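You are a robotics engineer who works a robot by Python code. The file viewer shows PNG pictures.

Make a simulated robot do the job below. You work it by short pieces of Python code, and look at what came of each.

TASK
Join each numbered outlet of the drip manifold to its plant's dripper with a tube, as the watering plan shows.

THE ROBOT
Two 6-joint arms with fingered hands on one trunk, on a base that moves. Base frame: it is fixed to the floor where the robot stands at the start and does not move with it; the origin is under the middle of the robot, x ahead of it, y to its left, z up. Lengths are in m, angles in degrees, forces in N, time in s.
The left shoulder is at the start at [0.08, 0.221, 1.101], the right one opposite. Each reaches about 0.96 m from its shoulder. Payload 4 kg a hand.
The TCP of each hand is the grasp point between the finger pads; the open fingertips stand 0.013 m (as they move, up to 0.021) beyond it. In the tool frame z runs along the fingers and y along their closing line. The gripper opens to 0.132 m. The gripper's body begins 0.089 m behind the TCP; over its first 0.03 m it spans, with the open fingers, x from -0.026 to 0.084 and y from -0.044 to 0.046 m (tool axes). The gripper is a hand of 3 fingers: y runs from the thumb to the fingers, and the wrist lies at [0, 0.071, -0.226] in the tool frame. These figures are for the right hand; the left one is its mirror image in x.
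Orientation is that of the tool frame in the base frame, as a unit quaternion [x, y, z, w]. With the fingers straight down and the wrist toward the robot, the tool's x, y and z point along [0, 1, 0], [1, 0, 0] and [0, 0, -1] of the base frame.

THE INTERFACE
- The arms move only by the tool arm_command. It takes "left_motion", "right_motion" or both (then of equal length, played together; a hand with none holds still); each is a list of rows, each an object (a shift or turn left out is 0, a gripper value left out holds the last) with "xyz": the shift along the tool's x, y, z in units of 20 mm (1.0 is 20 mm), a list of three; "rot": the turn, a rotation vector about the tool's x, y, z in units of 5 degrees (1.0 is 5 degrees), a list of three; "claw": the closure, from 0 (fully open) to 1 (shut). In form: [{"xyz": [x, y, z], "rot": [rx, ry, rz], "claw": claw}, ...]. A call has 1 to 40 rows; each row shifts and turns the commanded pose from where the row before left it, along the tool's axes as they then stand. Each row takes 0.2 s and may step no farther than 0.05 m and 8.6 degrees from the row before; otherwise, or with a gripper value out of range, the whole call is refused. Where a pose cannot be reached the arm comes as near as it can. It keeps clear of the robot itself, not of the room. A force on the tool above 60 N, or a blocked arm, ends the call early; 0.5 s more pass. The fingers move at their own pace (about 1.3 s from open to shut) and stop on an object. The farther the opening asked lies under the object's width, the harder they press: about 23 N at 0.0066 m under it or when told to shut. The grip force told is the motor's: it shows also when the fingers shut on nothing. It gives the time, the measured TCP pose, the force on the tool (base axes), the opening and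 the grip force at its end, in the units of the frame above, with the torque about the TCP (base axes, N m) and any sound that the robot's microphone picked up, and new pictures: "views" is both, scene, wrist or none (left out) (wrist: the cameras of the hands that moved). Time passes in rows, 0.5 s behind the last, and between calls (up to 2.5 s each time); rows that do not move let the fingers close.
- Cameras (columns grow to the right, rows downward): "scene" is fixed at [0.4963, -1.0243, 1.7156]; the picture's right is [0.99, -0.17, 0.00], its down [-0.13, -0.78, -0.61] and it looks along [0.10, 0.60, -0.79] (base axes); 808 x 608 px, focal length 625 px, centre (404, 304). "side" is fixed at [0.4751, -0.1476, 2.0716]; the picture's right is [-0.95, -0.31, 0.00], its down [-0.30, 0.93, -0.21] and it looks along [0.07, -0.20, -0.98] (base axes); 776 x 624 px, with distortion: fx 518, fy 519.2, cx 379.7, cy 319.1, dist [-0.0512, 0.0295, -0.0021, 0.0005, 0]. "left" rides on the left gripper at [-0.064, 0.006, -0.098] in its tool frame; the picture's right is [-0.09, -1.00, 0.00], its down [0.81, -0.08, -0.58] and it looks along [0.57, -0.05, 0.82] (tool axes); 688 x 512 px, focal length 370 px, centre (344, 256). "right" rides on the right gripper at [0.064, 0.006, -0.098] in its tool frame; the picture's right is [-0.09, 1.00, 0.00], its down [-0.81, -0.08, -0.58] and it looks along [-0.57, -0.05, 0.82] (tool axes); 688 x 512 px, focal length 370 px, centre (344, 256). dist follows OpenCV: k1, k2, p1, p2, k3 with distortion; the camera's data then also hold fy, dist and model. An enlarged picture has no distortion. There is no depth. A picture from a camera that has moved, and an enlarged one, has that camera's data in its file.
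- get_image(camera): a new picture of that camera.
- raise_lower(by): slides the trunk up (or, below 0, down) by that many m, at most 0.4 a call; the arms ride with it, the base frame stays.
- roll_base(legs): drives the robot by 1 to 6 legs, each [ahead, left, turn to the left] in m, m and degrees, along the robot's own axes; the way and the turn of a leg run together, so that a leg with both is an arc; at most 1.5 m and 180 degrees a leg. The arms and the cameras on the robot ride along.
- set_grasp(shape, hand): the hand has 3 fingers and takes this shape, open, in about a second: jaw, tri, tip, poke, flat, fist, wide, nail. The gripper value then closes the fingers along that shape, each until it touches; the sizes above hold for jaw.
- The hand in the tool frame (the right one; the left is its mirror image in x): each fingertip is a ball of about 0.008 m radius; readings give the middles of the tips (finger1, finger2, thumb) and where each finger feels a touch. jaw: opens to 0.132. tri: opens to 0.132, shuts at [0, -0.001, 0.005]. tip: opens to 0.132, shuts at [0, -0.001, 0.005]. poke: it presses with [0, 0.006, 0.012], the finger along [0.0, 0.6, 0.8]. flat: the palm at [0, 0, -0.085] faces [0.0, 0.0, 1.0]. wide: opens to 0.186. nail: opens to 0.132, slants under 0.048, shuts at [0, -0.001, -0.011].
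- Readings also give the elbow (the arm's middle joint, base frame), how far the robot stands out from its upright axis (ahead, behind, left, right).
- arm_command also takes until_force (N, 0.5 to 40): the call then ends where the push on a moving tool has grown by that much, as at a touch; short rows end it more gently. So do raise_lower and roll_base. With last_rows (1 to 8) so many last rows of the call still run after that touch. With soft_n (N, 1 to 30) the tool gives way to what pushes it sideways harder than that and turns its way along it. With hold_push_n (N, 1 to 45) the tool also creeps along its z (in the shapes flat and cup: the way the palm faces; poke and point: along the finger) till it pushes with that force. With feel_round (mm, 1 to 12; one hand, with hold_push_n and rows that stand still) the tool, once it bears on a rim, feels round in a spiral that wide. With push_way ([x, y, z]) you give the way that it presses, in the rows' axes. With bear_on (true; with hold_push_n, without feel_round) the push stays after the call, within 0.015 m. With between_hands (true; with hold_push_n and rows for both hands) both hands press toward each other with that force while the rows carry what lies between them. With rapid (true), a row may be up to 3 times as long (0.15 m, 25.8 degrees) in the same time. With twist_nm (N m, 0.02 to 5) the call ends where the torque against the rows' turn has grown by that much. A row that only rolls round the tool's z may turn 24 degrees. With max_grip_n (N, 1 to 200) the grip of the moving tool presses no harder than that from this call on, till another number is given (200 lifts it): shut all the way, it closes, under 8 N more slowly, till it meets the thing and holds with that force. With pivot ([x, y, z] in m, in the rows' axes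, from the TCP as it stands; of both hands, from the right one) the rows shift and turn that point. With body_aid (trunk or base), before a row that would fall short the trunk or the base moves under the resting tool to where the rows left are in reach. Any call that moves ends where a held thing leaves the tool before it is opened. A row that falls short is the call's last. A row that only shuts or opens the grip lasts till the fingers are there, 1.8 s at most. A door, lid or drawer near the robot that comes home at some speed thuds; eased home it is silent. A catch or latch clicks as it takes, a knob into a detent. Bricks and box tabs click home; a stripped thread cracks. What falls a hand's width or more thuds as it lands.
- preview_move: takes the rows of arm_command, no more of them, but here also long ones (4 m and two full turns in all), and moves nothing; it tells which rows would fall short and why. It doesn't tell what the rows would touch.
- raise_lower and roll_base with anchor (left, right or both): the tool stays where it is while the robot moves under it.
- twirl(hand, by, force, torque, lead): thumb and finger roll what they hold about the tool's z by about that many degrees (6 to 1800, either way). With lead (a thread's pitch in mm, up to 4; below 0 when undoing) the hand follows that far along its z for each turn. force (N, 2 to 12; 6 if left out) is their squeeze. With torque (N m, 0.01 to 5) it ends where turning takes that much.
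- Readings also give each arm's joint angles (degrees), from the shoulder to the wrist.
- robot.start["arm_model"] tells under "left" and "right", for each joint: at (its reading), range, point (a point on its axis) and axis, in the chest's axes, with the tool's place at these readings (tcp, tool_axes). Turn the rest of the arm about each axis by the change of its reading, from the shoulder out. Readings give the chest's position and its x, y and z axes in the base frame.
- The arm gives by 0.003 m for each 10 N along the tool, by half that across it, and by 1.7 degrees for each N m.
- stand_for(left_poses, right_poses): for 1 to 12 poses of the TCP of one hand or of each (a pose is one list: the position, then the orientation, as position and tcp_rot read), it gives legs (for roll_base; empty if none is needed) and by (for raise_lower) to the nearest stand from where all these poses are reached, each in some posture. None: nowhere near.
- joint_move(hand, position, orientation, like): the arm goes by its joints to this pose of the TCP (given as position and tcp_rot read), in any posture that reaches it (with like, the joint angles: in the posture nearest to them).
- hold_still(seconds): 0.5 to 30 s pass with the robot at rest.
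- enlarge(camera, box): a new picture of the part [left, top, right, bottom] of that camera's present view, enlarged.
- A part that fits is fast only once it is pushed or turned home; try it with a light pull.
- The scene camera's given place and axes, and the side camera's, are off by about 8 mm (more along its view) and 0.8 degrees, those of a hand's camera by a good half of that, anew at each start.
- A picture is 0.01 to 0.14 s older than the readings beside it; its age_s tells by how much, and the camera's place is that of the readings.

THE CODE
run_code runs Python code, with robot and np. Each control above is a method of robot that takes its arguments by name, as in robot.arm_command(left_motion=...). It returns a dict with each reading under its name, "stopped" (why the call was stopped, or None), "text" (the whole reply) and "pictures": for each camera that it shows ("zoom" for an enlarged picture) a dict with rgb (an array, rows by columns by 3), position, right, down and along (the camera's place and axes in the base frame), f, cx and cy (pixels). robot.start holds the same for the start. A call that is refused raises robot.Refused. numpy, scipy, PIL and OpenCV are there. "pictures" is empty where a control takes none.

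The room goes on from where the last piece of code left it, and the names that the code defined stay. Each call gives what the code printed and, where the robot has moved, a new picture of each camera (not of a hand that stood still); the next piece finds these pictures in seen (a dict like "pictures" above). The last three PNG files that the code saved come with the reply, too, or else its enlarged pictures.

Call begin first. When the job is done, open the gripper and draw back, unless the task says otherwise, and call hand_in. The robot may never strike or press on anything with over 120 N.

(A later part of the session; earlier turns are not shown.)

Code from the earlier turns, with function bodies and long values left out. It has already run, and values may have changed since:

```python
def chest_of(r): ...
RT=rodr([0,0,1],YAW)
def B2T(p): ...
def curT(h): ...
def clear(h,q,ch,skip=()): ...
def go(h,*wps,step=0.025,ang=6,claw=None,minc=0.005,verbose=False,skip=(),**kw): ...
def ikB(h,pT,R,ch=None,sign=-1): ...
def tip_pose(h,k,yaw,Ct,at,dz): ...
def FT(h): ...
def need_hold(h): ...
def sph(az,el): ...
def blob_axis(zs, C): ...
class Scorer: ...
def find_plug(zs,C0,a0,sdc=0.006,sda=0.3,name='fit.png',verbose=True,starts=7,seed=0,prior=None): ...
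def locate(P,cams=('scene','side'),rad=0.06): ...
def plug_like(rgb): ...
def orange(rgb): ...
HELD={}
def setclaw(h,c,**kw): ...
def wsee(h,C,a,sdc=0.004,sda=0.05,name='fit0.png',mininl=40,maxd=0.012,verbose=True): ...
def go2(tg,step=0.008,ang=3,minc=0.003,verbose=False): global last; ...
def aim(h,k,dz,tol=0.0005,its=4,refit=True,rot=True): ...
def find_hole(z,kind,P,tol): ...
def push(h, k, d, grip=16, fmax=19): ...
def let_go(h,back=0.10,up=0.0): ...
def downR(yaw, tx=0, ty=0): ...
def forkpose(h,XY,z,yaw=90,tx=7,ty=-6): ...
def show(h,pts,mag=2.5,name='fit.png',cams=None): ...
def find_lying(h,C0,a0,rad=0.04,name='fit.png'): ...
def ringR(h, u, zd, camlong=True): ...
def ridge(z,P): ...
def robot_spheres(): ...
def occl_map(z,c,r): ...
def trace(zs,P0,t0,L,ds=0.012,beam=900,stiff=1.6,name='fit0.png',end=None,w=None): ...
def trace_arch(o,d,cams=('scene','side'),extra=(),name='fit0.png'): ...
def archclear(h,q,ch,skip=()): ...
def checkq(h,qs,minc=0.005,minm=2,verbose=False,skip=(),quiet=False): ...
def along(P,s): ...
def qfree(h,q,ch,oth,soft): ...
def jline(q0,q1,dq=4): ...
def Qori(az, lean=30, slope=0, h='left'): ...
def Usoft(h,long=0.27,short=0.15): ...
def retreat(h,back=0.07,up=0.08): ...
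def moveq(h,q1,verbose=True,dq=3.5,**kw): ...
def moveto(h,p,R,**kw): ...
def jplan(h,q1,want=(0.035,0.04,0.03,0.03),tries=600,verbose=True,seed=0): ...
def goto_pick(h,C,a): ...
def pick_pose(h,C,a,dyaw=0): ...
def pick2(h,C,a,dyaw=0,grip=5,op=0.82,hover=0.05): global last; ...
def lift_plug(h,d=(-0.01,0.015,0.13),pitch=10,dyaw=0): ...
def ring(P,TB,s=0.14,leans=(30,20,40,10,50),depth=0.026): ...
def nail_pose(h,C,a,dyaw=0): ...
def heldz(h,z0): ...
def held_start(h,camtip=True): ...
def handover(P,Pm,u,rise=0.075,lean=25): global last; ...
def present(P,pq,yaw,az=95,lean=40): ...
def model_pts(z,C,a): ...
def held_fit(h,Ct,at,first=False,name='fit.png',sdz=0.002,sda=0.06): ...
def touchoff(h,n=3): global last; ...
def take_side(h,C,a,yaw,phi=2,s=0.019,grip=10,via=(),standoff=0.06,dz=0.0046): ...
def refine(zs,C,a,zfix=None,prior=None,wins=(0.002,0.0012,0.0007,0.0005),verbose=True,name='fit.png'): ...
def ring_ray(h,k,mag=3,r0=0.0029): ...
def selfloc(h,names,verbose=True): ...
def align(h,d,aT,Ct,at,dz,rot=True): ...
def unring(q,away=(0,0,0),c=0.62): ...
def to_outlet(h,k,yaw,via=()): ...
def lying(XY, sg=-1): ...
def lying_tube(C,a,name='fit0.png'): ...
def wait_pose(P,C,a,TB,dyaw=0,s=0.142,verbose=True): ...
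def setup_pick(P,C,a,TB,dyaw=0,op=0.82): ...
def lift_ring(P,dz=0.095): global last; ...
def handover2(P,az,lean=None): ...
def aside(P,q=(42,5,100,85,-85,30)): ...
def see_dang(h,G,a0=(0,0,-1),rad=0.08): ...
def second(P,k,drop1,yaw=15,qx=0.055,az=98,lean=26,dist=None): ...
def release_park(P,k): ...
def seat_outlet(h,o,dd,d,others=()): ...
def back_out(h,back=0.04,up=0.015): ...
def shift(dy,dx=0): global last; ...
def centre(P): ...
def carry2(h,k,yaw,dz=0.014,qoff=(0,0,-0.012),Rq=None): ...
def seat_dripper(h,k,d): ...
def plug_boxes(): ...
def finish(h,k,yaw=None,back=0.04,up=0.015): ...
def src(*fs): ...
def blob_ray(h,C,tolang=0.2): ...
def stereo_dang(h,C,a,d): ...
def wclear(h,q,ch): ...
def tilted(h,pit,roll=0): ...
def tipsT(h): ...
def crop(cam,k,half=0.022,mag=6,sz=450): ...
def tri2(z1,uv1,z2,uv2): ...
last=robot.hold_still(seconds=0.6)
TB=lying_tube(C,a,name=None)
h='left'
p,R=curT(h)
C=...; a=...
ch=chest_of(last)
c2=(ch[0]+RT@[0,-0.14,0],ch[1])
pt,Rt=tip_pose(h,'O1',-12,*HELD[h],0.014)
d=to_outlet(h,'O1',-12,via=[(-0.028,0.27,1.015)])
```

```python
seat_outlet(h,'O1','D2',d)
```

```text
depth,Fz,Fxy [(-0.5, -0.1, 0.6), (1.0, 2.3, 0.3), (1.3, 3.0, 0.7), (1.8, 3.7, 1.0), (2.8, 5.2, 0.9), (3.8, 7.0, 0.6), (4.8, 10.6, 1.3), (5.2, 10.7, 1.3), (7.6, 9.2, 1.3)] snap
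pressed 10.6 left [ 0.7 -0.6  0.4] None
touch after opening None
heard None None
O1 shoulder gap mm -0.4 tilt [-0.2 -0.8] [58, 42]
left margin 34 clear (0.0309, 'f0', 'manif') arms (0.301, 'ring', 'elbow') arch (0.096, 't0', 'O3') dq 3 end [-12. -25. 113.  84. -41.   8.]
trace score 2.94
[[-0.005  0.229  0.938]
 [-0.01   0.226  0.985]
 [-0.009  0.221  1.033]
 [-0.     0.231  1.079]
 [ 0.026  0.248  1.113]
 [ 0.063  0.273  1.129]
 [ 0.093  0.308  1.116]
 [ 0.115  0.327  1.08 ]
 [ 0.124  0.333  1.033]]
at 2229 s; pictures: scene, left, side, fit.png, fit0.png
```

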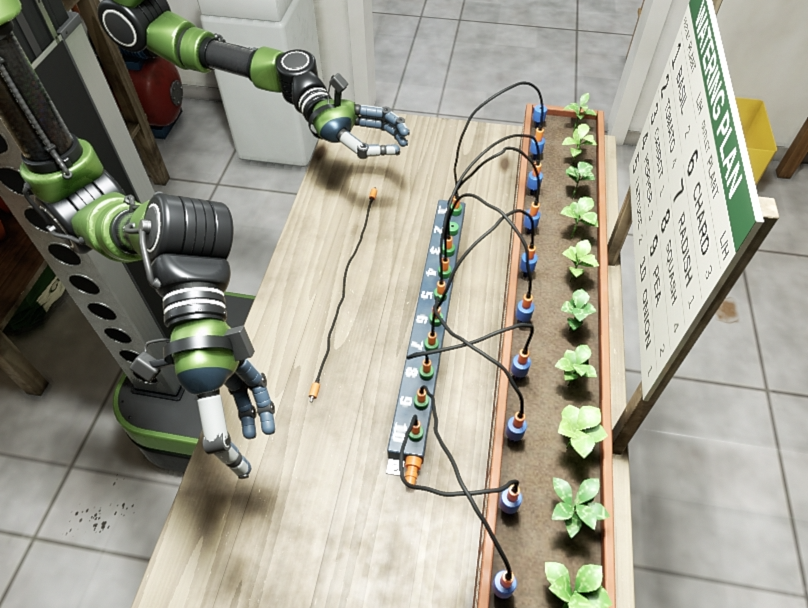

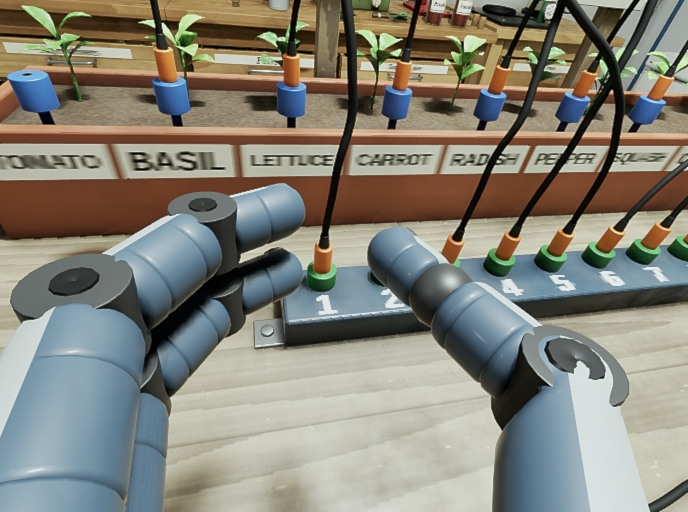

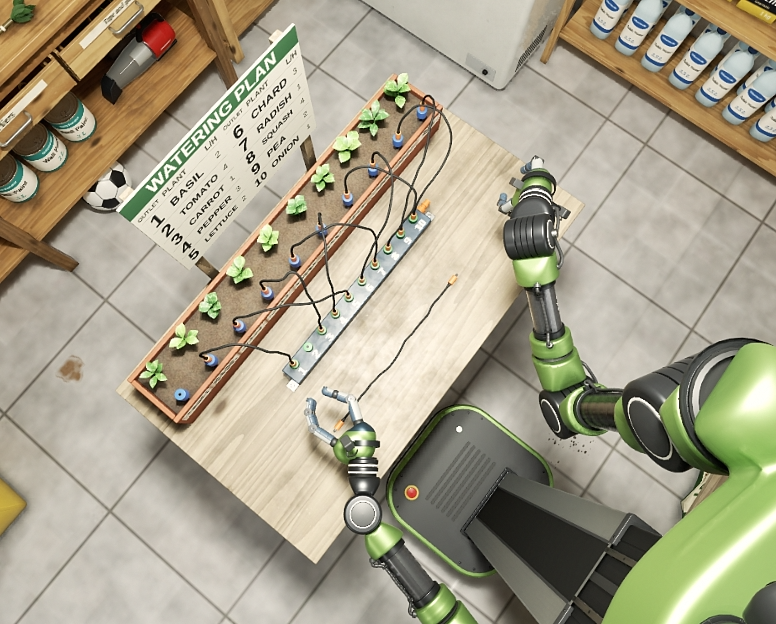

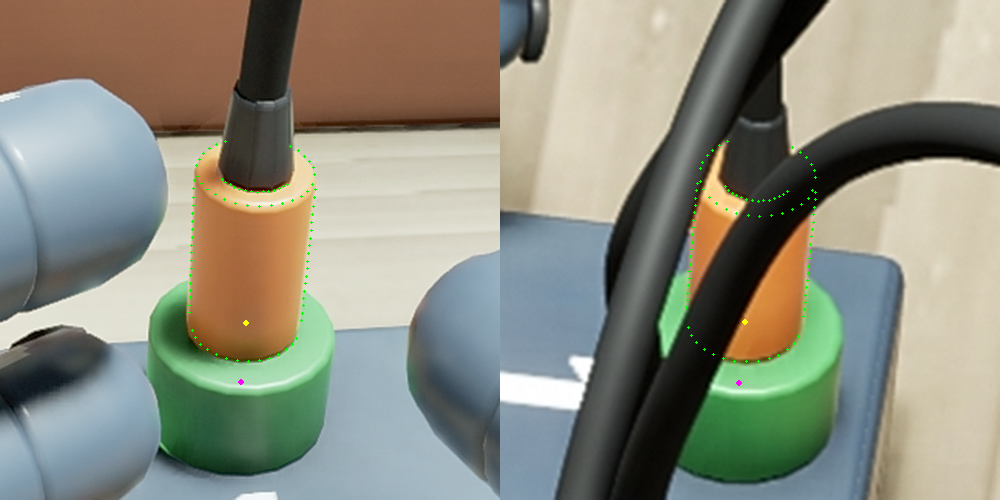

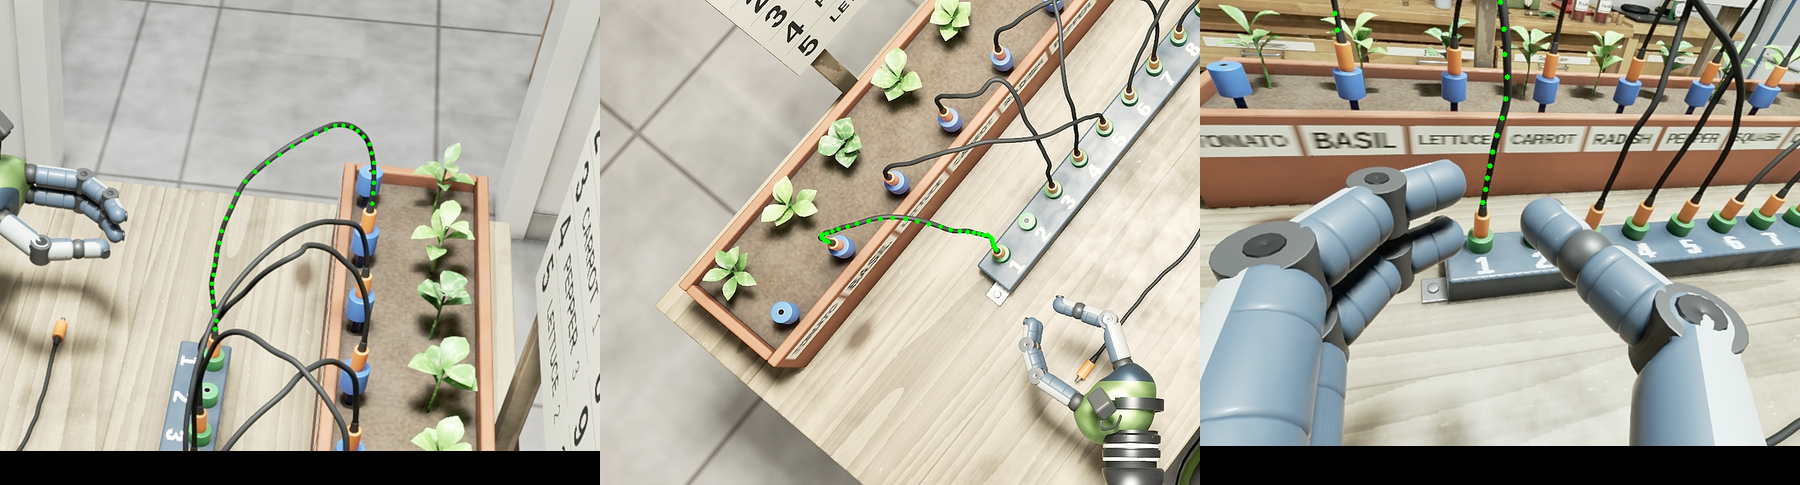

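```python
LEANS=(15,5,25,-5,35,-15)
p,R=curT(h);go(h,(p+[-0.03,0.09,0.03],R),verbose=True)
C,a=lying((-0.17,0.274),1);TB=lying_tube(C,a,name=None);print(np.round(B2T(C),3),np.round(RT.T@a,2))
az=setup_pick('left',C,a,TB);centre('left')
```

```text
left margin 26 clear (0.1182, 'wrist', 'table') arms (0.3, 'elbow', 'elbow') arch (0.108, 't0', 'O1') dq 7 end [ 13. -30. 121.  84. -66.   8.]
Traceback (most recent call last):
  File "code235", line 2, in <module>
    p,R=curT(h);go(h,(p+[-0.03,0.09,0.03],R),verbose=True)
                ~~^^^^^^^^^^^^^^^^^^^^^^^^^^^^^^^^^^^^^^^^
  File "code26", line 4, in go
    return run(h,poses,claw,**kw)
  File "code14", line 52, in run
    if 'every row' not in t: raise Bad(t)
                             ^^^^^^^^^^^^
Bad: left hand would fall short: row 4 (row 4: the arm would meet the robot's body; short by 0.003 m and 0.0 degrees; the last pose is in reach with the trunk moved by 0.1 m; with body_aid the robot looks for a place from which the rows are in reach)
left fingertips at the last pose, as now bent (base frame): [[0.632, -0.053, 1.059], [0.629, -0.052, 1.035], [0.61, -0.083, 1.047]]
at 2229 s; pictures: scene, side
```

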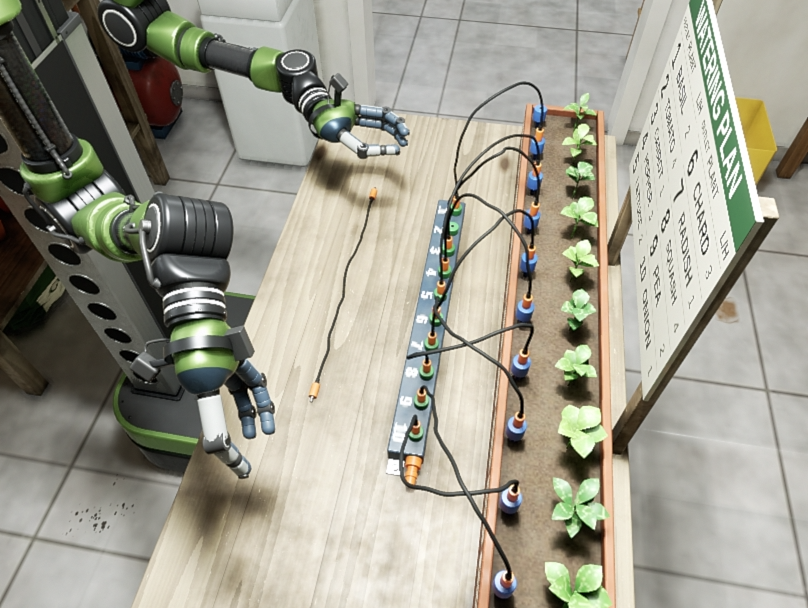

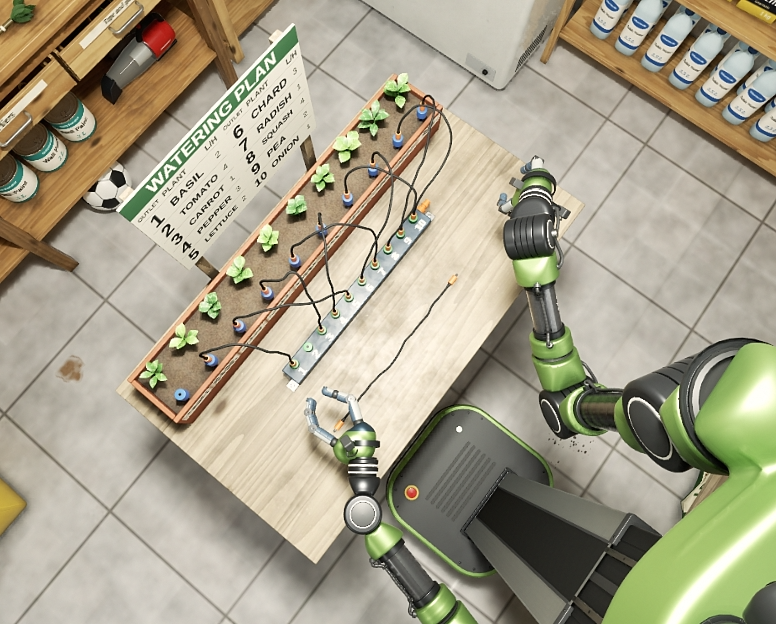

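```python
p,R=curT(h);go(h,(p+[0.0,0.09,0.03],R),verbose=True)
C,a=lying((-0.17,0.274),1);TB=lying_tube(C,a,name=None);print(np.round(B2T(C),3),np.round(RT.T@a,2))
az=setup_pick('left',C,a,TB);centre('left')
```

```text
left margin 28 clear (0.118, 'wrist', 'table') arms (0.3, 'elbow', 'elbow') arch (0.101, 't0', 'O1') dq 6 end [ 12. -25. 119.  83. -64.  11.]
trace score 1.82
[-0.17   0.274  0.866] [0. 1. 0.]
pick [ -25.   -9.  110.  -18.  -65. -152.] 15 | wait score 0.025 lean 15 slope 20 [-0.165  0.125  0.897] [ -20.  -19.  115.   -9.  -38. -145.] [0.01  0.07  0.092 0.05 ] az -90
left vias 0 rows 49 end [ -25.   -6.  121.  -16.  -78. -157.] [[-0.12, 0.33, 1.05], [-0.12, 0.25, 1.07], [-0.16, 0.18, 1.03], [-0.19, 0.2, 0.96], [-0.17, 0.27, 0.96], [-0.17, 0.27, 0.96]]
right vias 0 rows 19 end [ -20.  -18.  126.   -8.  -50. -148.] [[-0.15, -0.32, 1.07], [-0.11, -0.22, 1.04], [-0.09, -0.12, 1.02], [-0.1, -0.01, 0.99], [-0.14, 0.08, 0.98], [-0.16, 0.12, 0.97]]
refined C [-0.1691  0.2742  0.8665] a [-0.01  1.    0.  ] inl [58]
right margin 22 clear (0.0097, 'f0', 'table') arms (0.079, 'wrist', 'wrist') arch (0.093, 't2', 'O3') dq 2 end [ -20.  -19.  115.   -9.  -38. -145.]
refined C [-0.1699  0.273   0.8665] a [-0.002  1.    -0.   ] inl [60]
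refined C [-0.1687  0.2755  0.8665] a [-0.004  1.     0.   ] inl [60]
err [ 0.6 -0.5  0.2] [ 0.35 -0.1  -0.02]
stopped: stopped in row 12 (left hand): the force on the tool changed by as much as was asked; the commanded pose now lies on the row's line, as far along as the tool got
in tool [-1.2 -0.   7.2] [-1.    0.    0.01] [57]
stopped: stopped in row 7 (left hand): the force on the tool changed by as much as was asked; the commanded pose now lies on the row's line, as far along as the tool got
in tool [ 0.7 -0.3  7.2] [-1.    0.01  0.01] [58]
at 2258 s; pictures: scene, right, left, side, fit.png, fit0.png
```

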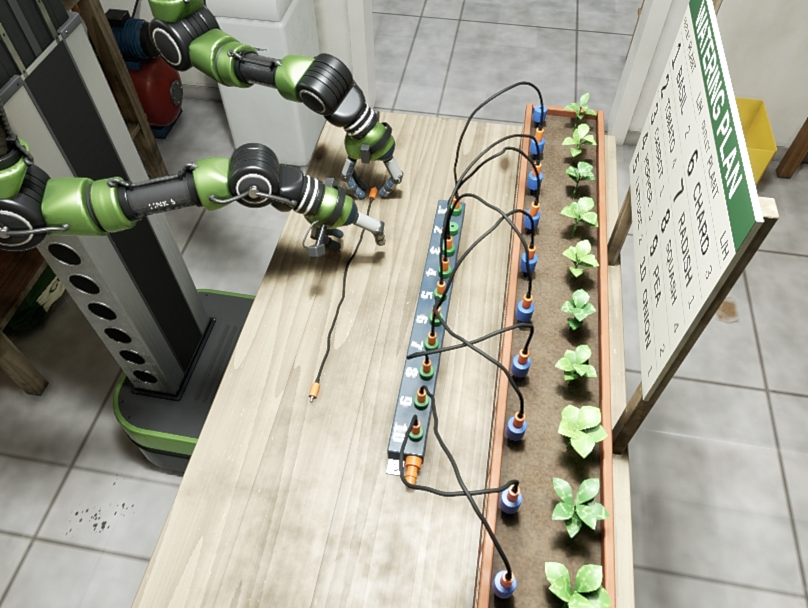

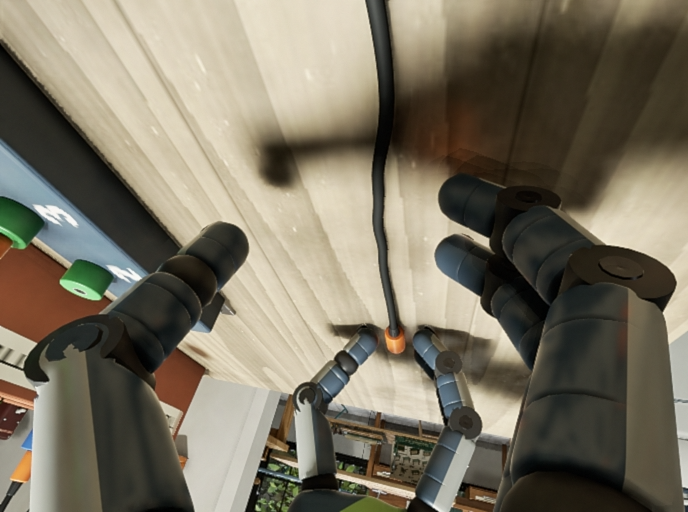

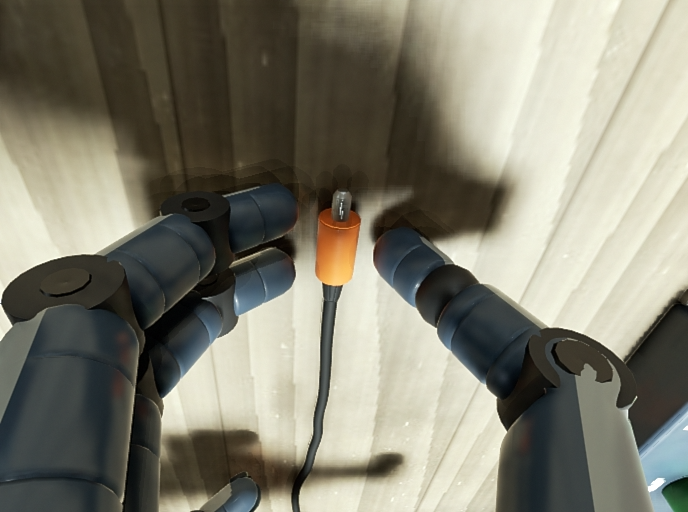

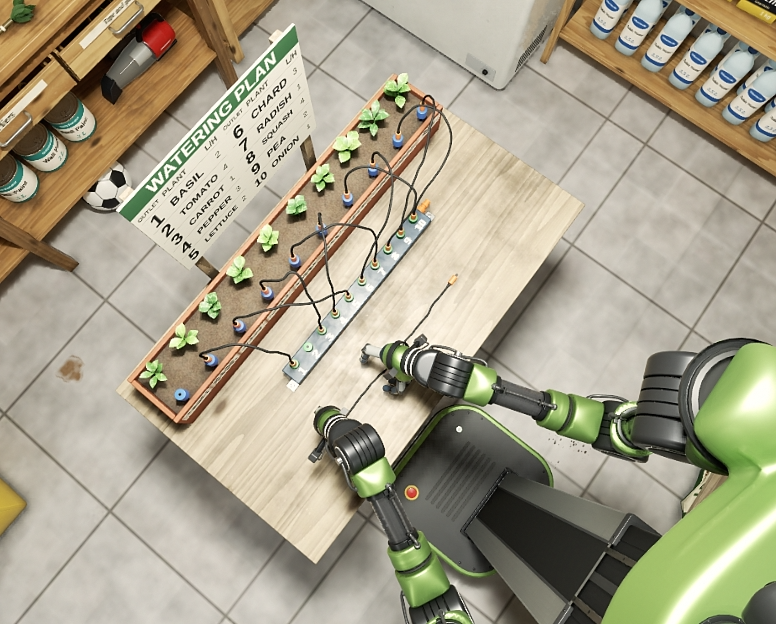

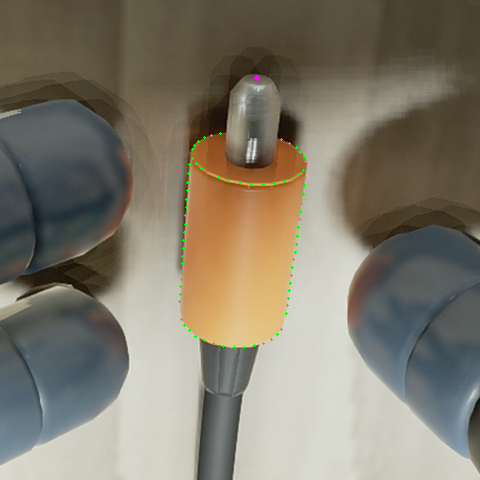

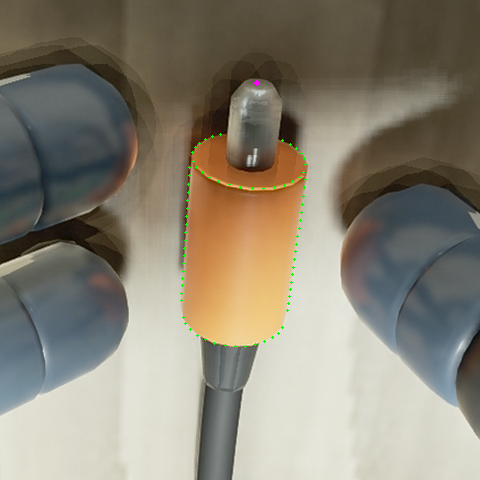

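```python
lift_ring('left',0.105)
```

```text
ring gap 0.0 None
at 2265 s; pictures: scene, right, left, side, fit.png
```

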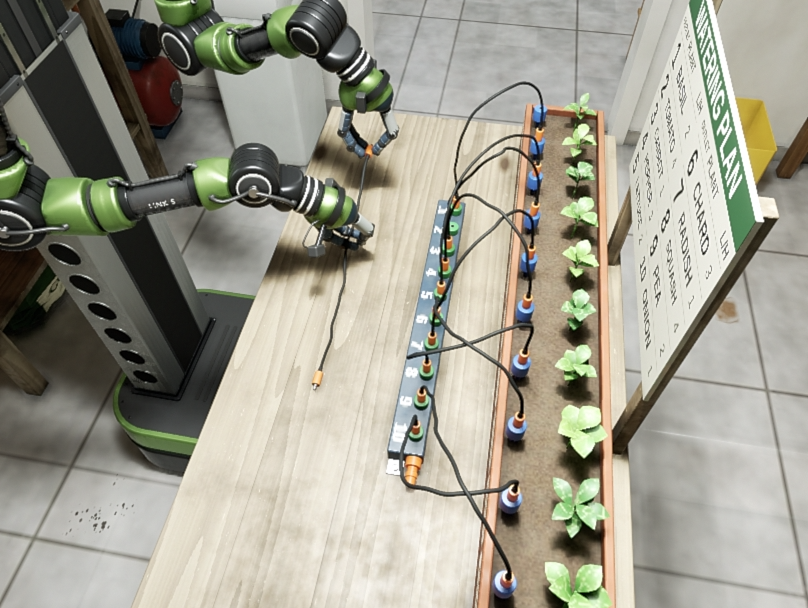

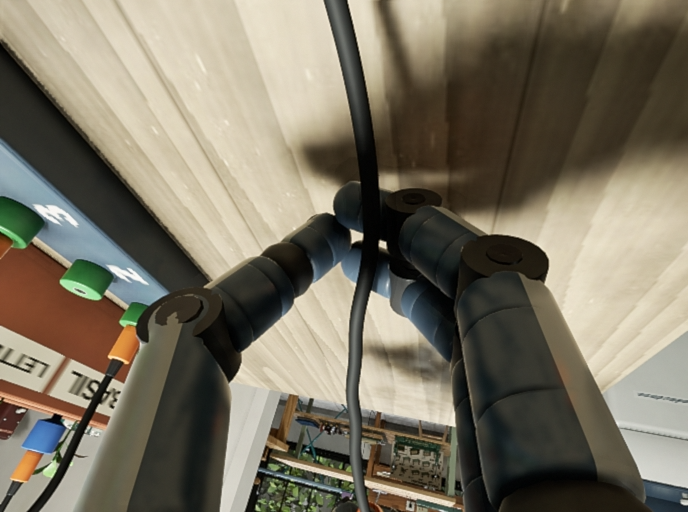

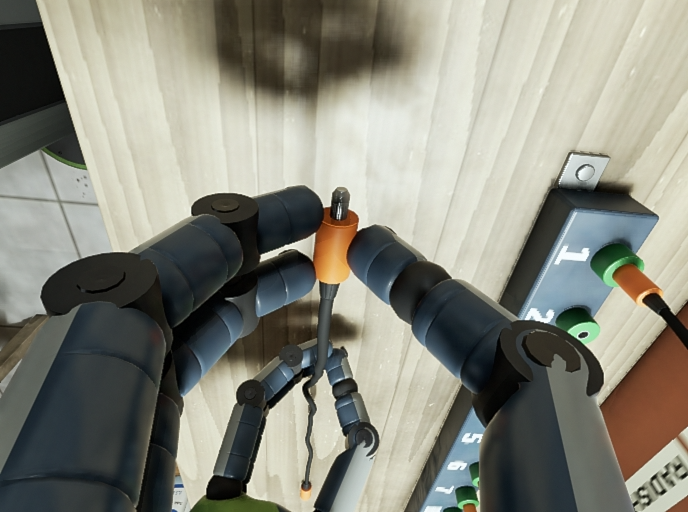

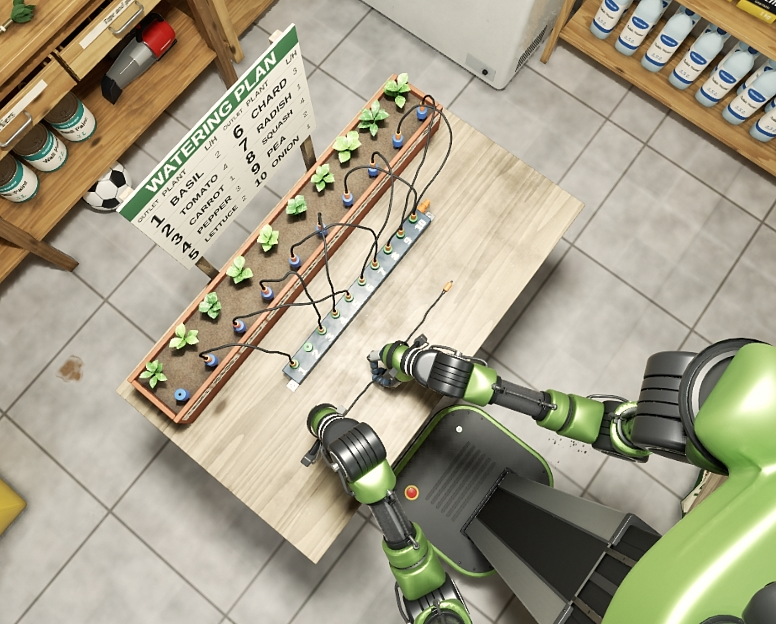

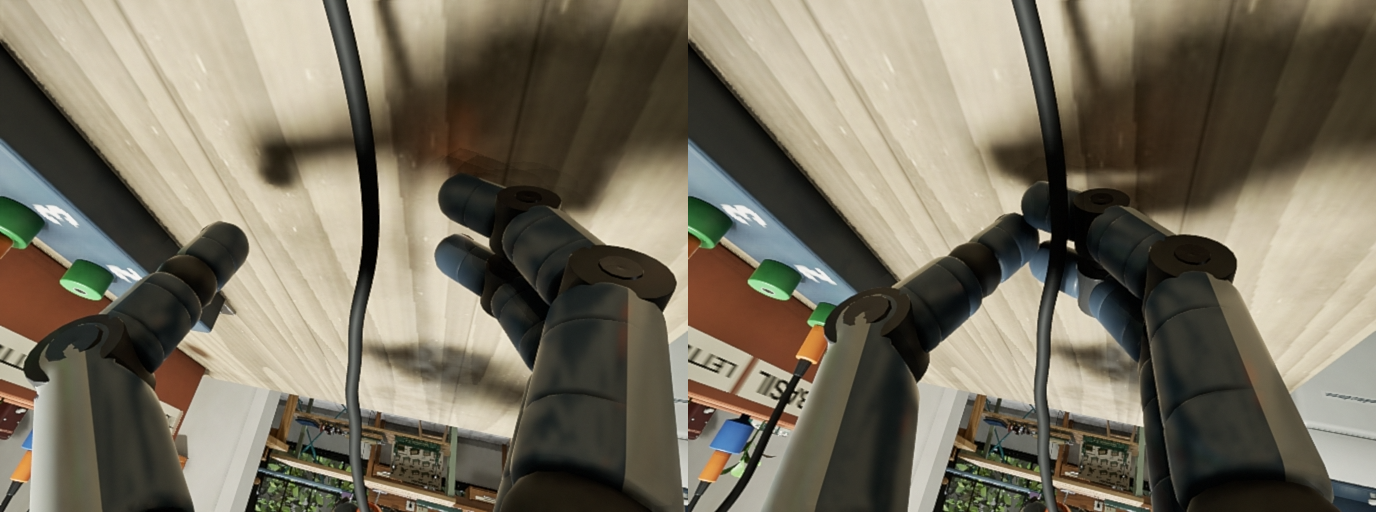

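```python
handover2('left',az);h='left'
aside(h,(45,-10,110,88,-100,8));print(curT('right')[0],np.round(last['right_joint angles']))
pq,Rq=curT('right');go('right',(pq+[0.015,0.06,0.11],Qori(-94,18,8,'right')),step=0.009,ang=2,verbose=True)
shift(0.17);last=robot.hold_still(seconds=1.5);print(curT('right')[0],curT('left')[0])
```

```text
right 12 (0.0318, 'f0', 'table') [ -19.  -14.  135.   -5.  -63. -152.]
left 12 (0.1101, 'f0', 'table') [ -25.   -1.  129.  -16.  -90. -160.]
arms 0.085
heard None
left vias 0 rows 54 end [  45.  -10.  110.   88. -100.    8.] [[-0.17, 0.32, 1.06], [-0.17, 0.28, 1.05], [-0.13, 0.3, 1.09], [-0.09, 0.39, 1.11], [-0.11, 0.5, 1.09], [-0.11, 0.51, 1.08]]
[-0.1657  0.1173  1.0331] [ -19.  -15.    0.  136.   -5.  -63. -152.]
right margin 9 clear (0.1614, 'f0', 'table') arms (0.23, 'wrist', 'upper') arch (0.123, 't2', 'O5') dq 2 end [ -37.    6.  137.  -30.  -90. -150.]
None None chest [-0.612  0.364  1.448] [0.1826, 0.1123, -20.1]
[-0.1492  0.3456  1.142 ] [-0.1075  0.676   1.0824]
at 2294 s; pictures: scene, right, left, side
```

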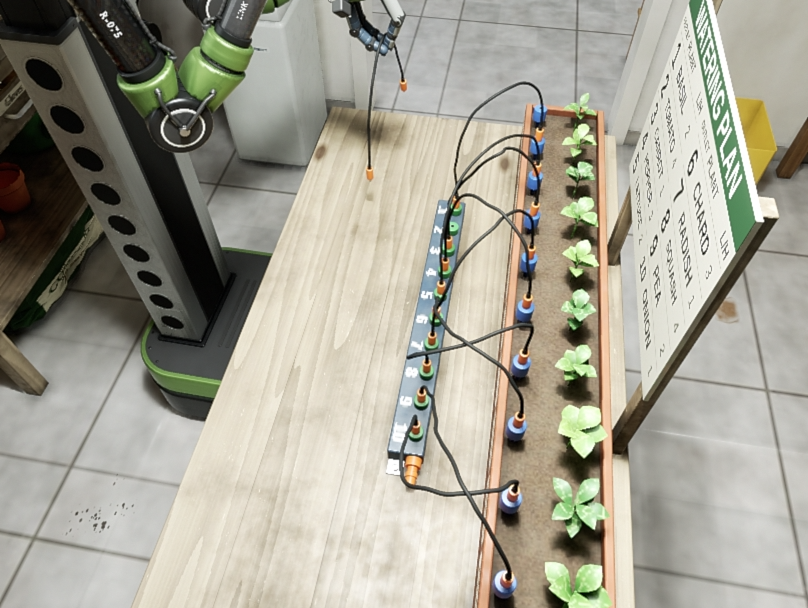

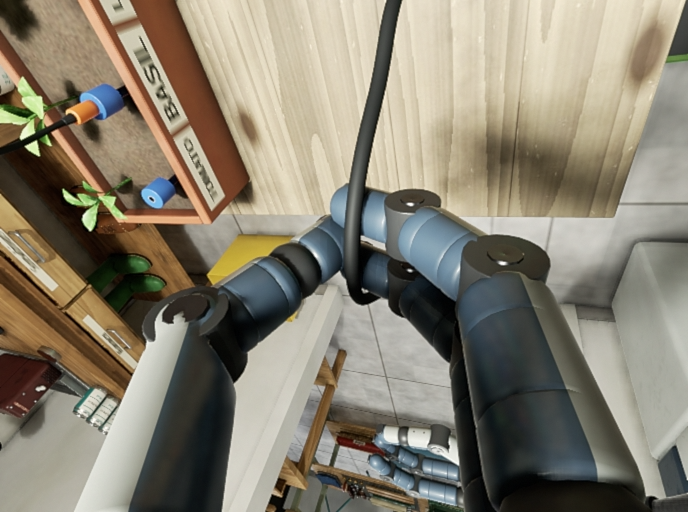

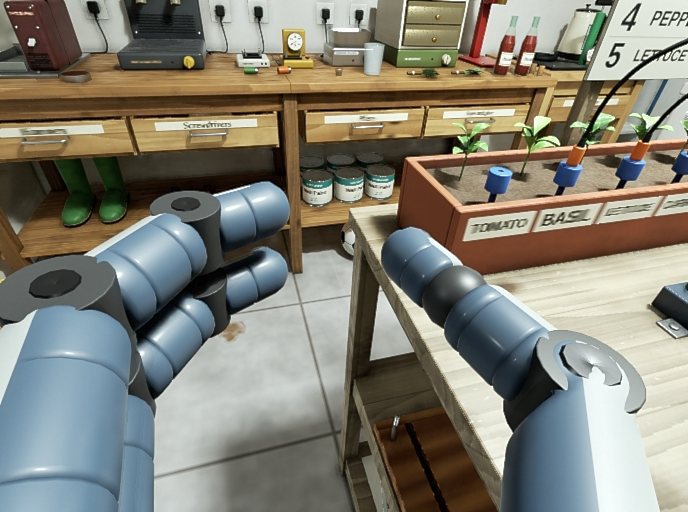

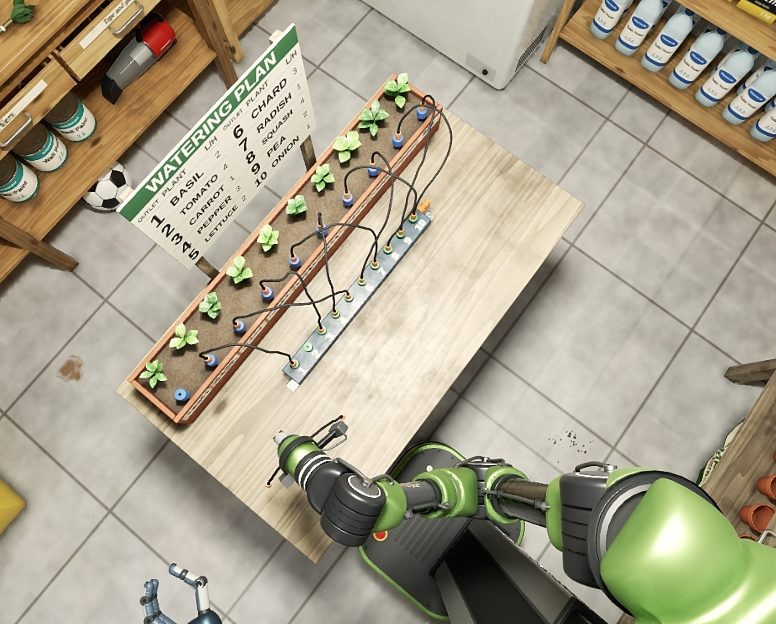

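```python
G=present(h,[0.005,0.58,1.30],-20,az=-92);print(G)
p,R=curT(h);go(h,(p+[0,0,0.025],R))
C,a=see_dang(h,G+[-0.01,-0.01,0.04],rad=0.1);drop1=curT('right')[0][2]-B2T(C)[2];print('drop1',drop1)
```

```text
right margin 10 clear (0.1896, 'elbow', 'table') arms (0.139, 'elbow', 'upper') arch (0.175, 't0', 'O1') dq 2 end [ -53.   45.   89.  -57.  -73. -143.]
left vias 0 rows 8 end [ 23. -20. 112.  87. -83.   5.] [[-0.11, 0.66, 1.08], [-0.1, 0.62, 1.07], [-0.1, 0.59, 1.06], [-0.11, 0.55, 1.05], [-0.11, 0.54, 1.05]]
[0.0026 0.4974 1.0443]
ray depth 0.206 by size 0.22 score 1.6
dangling [-0.011   0.4817  1.1005] [ 0.003 -0.025 -1.   ] [44, 69] 1
drop1 0.19861450115476886
at 2308 s; pictures: scene, right, left, side, fit0.png
```

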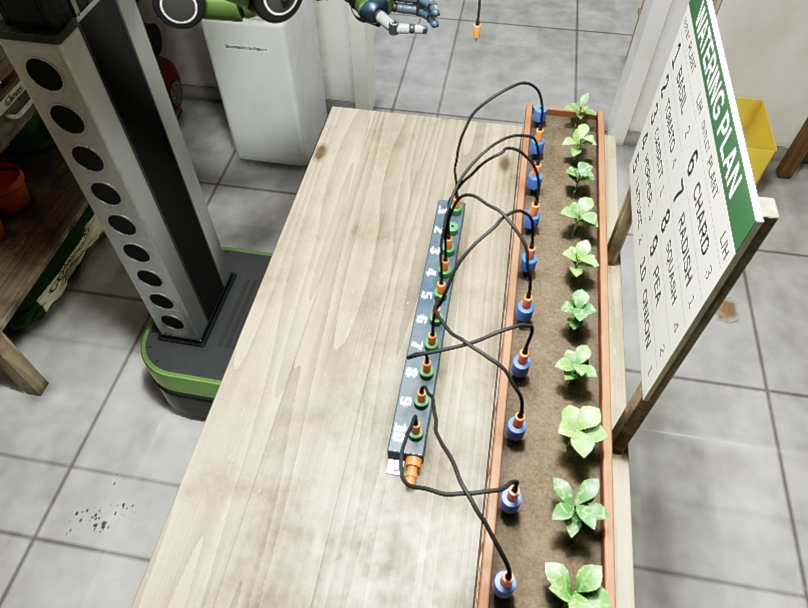

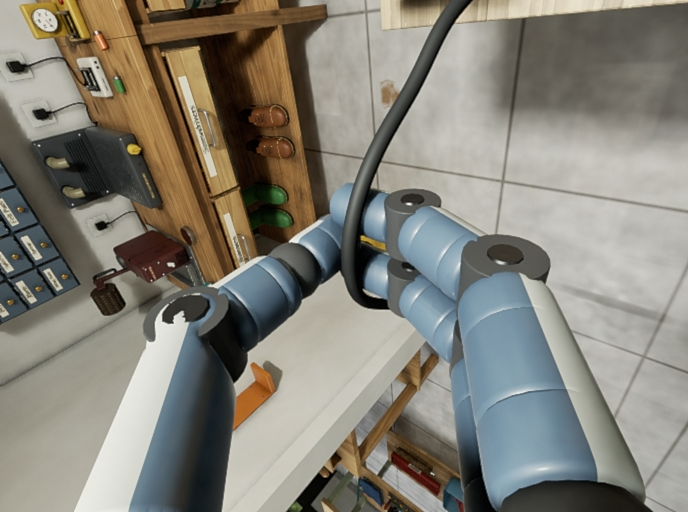

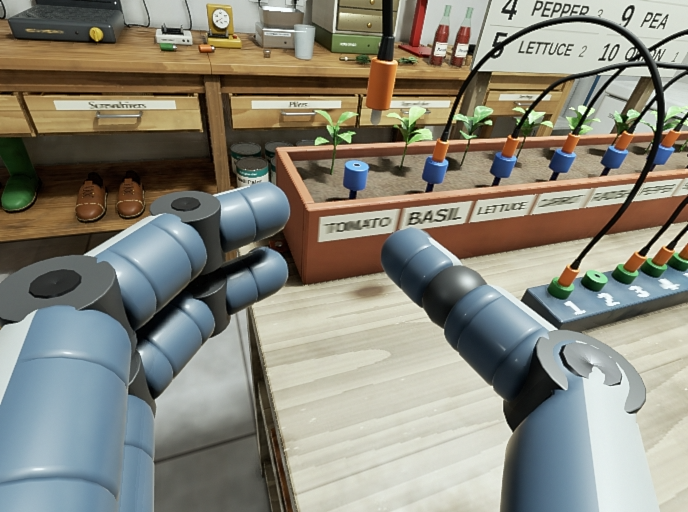

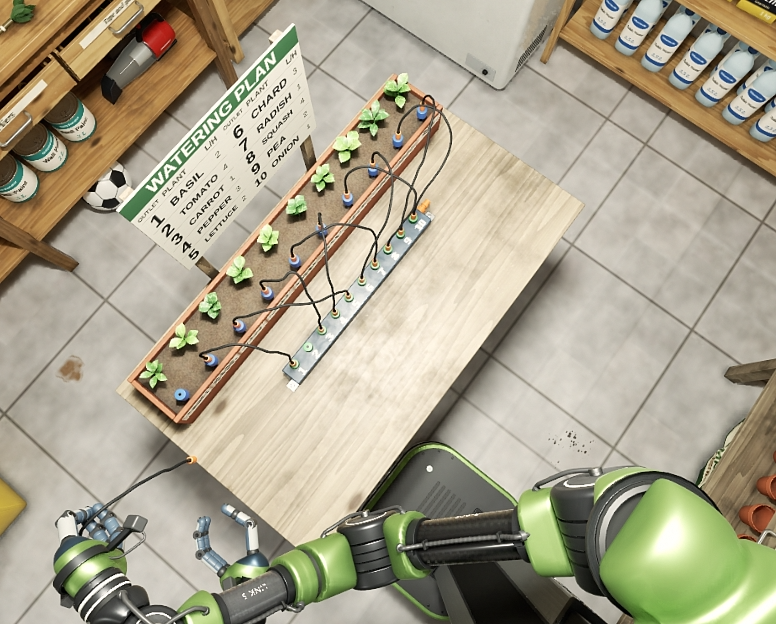

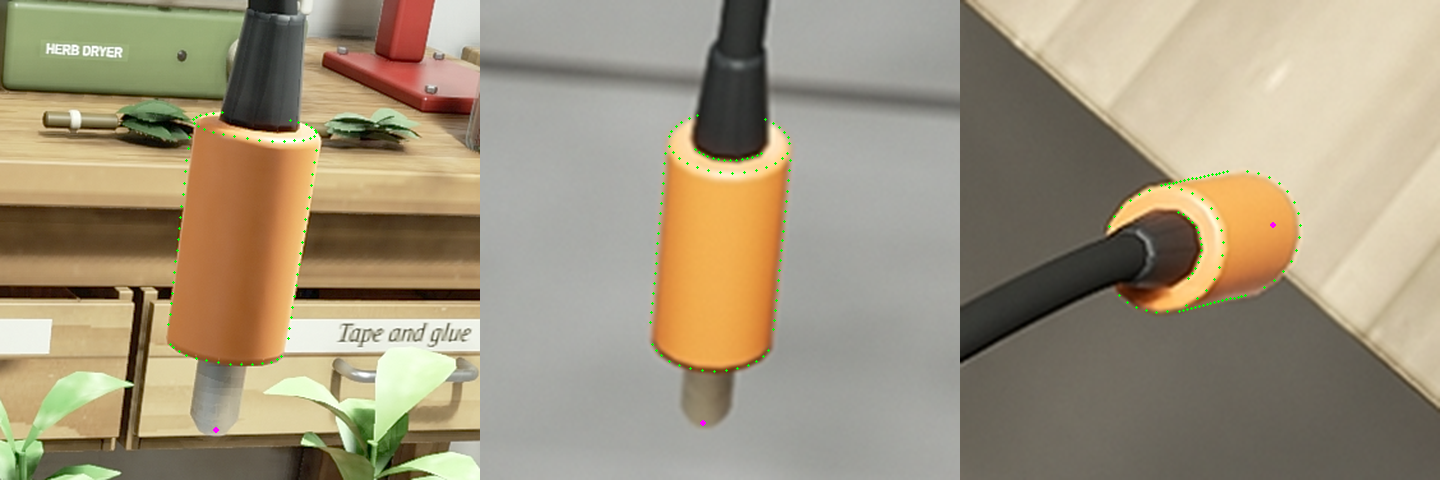

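```python
take_side(h,C,a,-20,phi=1.5)
```

```text
left margin 30 clear (0.1891, 'ring', 'table') arms (0.102, 'cam', 'fore1') arch (0.232, 't0', 'O1') dq 4 end [ 14. -15. 117.  87. -74.  14.]
plug C [-0.0092  0.4819  1.0995] a [-0.03   0.008 -1.   ] inl [70] [0.63]
offset in tool axes [ 2.   0.1 -0.9] [73]
offset in tool axes [-0.2 -0.1  0.4] [71]
touch depth mm (upper,lower,thumb) [-1.8 -0.8 -1.1]
regrasp
offset in tool axes [-0.9  0.   3.4] [70]
offset in tool axes [ 0.1 -0.3 -0.2] [68]
touch depth mm (upper,lower,thumb) [1.8 1.6 1.6]
regrasp
offset in tool axes [ 0.2 -0.1 -2.3] [69]
offset in tool axes [-0.8  0.1 -0.2] [69]
offset in tool axes [-0.2  0.   0.3] [69]
touch depth mm (upper,lower,thumb) [-0.6  0.3 -0. ]
held C [ 8.3 -0.5  4.9] a [ 0.987 -0.16   0.014] tip [28.1 -3.7  5.2] 46
at 2327 s; pictures: scene, left, side, fit0.png, fit.png
```

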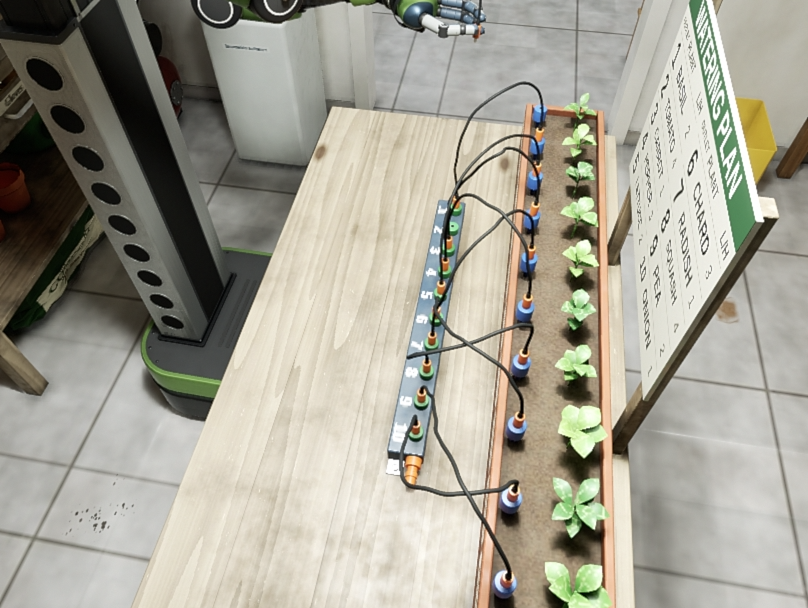

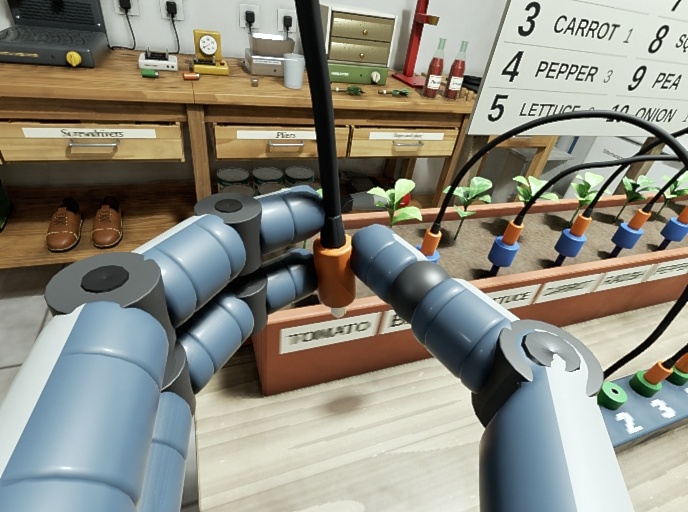

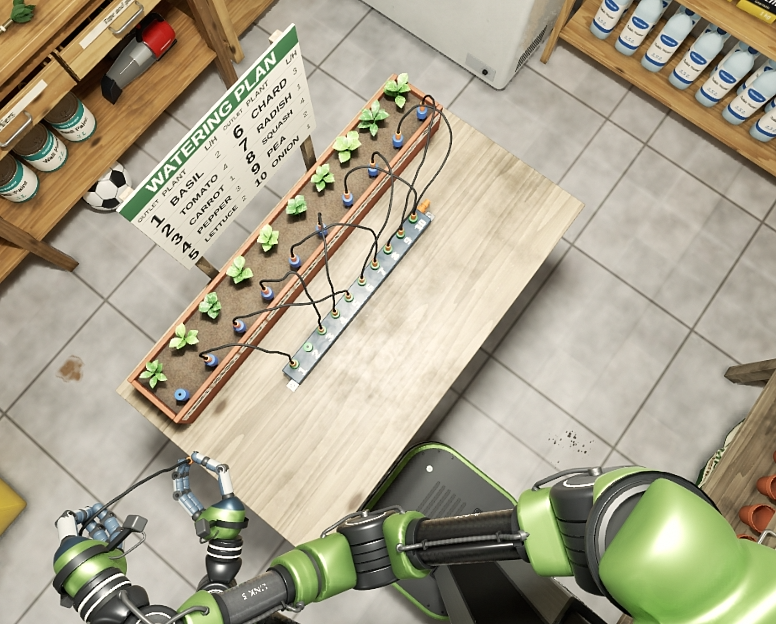

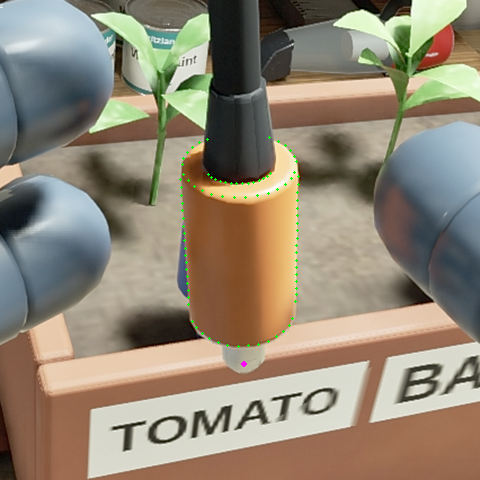

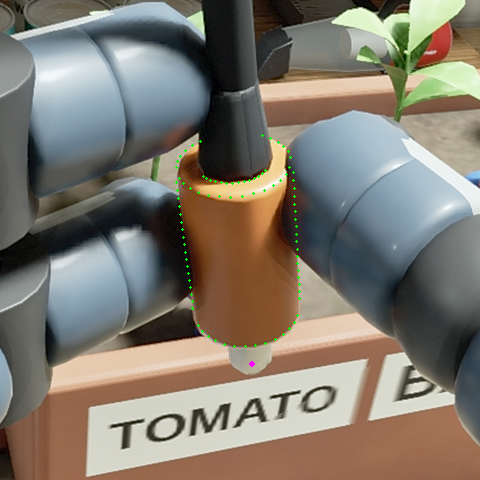

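```python
carry2(h,'D1',-20);d=aim(h,'D1',0.008,tol=0.0006)
```

```text
arch (0.07, 't1', 'O1')
touch depth mm (upper,lower,thumb) [-0.8  0.6 -0.2]
held C [ 8.4 -0.6  5. ] a [ 0.989 -0.15  -0.005] tip [28.2 -3.6  4.9] 55
selfloc ['D1'] [0.3 0.2 0.2] [ 0. -0.  0.]
tip-hole [ 0.9  0.8 14.2] tilt [-0.5  1.1]
selfloc ['D1'] [ 0.8 -0.2  0.8] [-0. -0.  0.]
tip-hole [-0.6 -0.5  8. ] tilt [0.1 0.1]
at 2337 s; pictures: scene, right, left, side, fit.png
```

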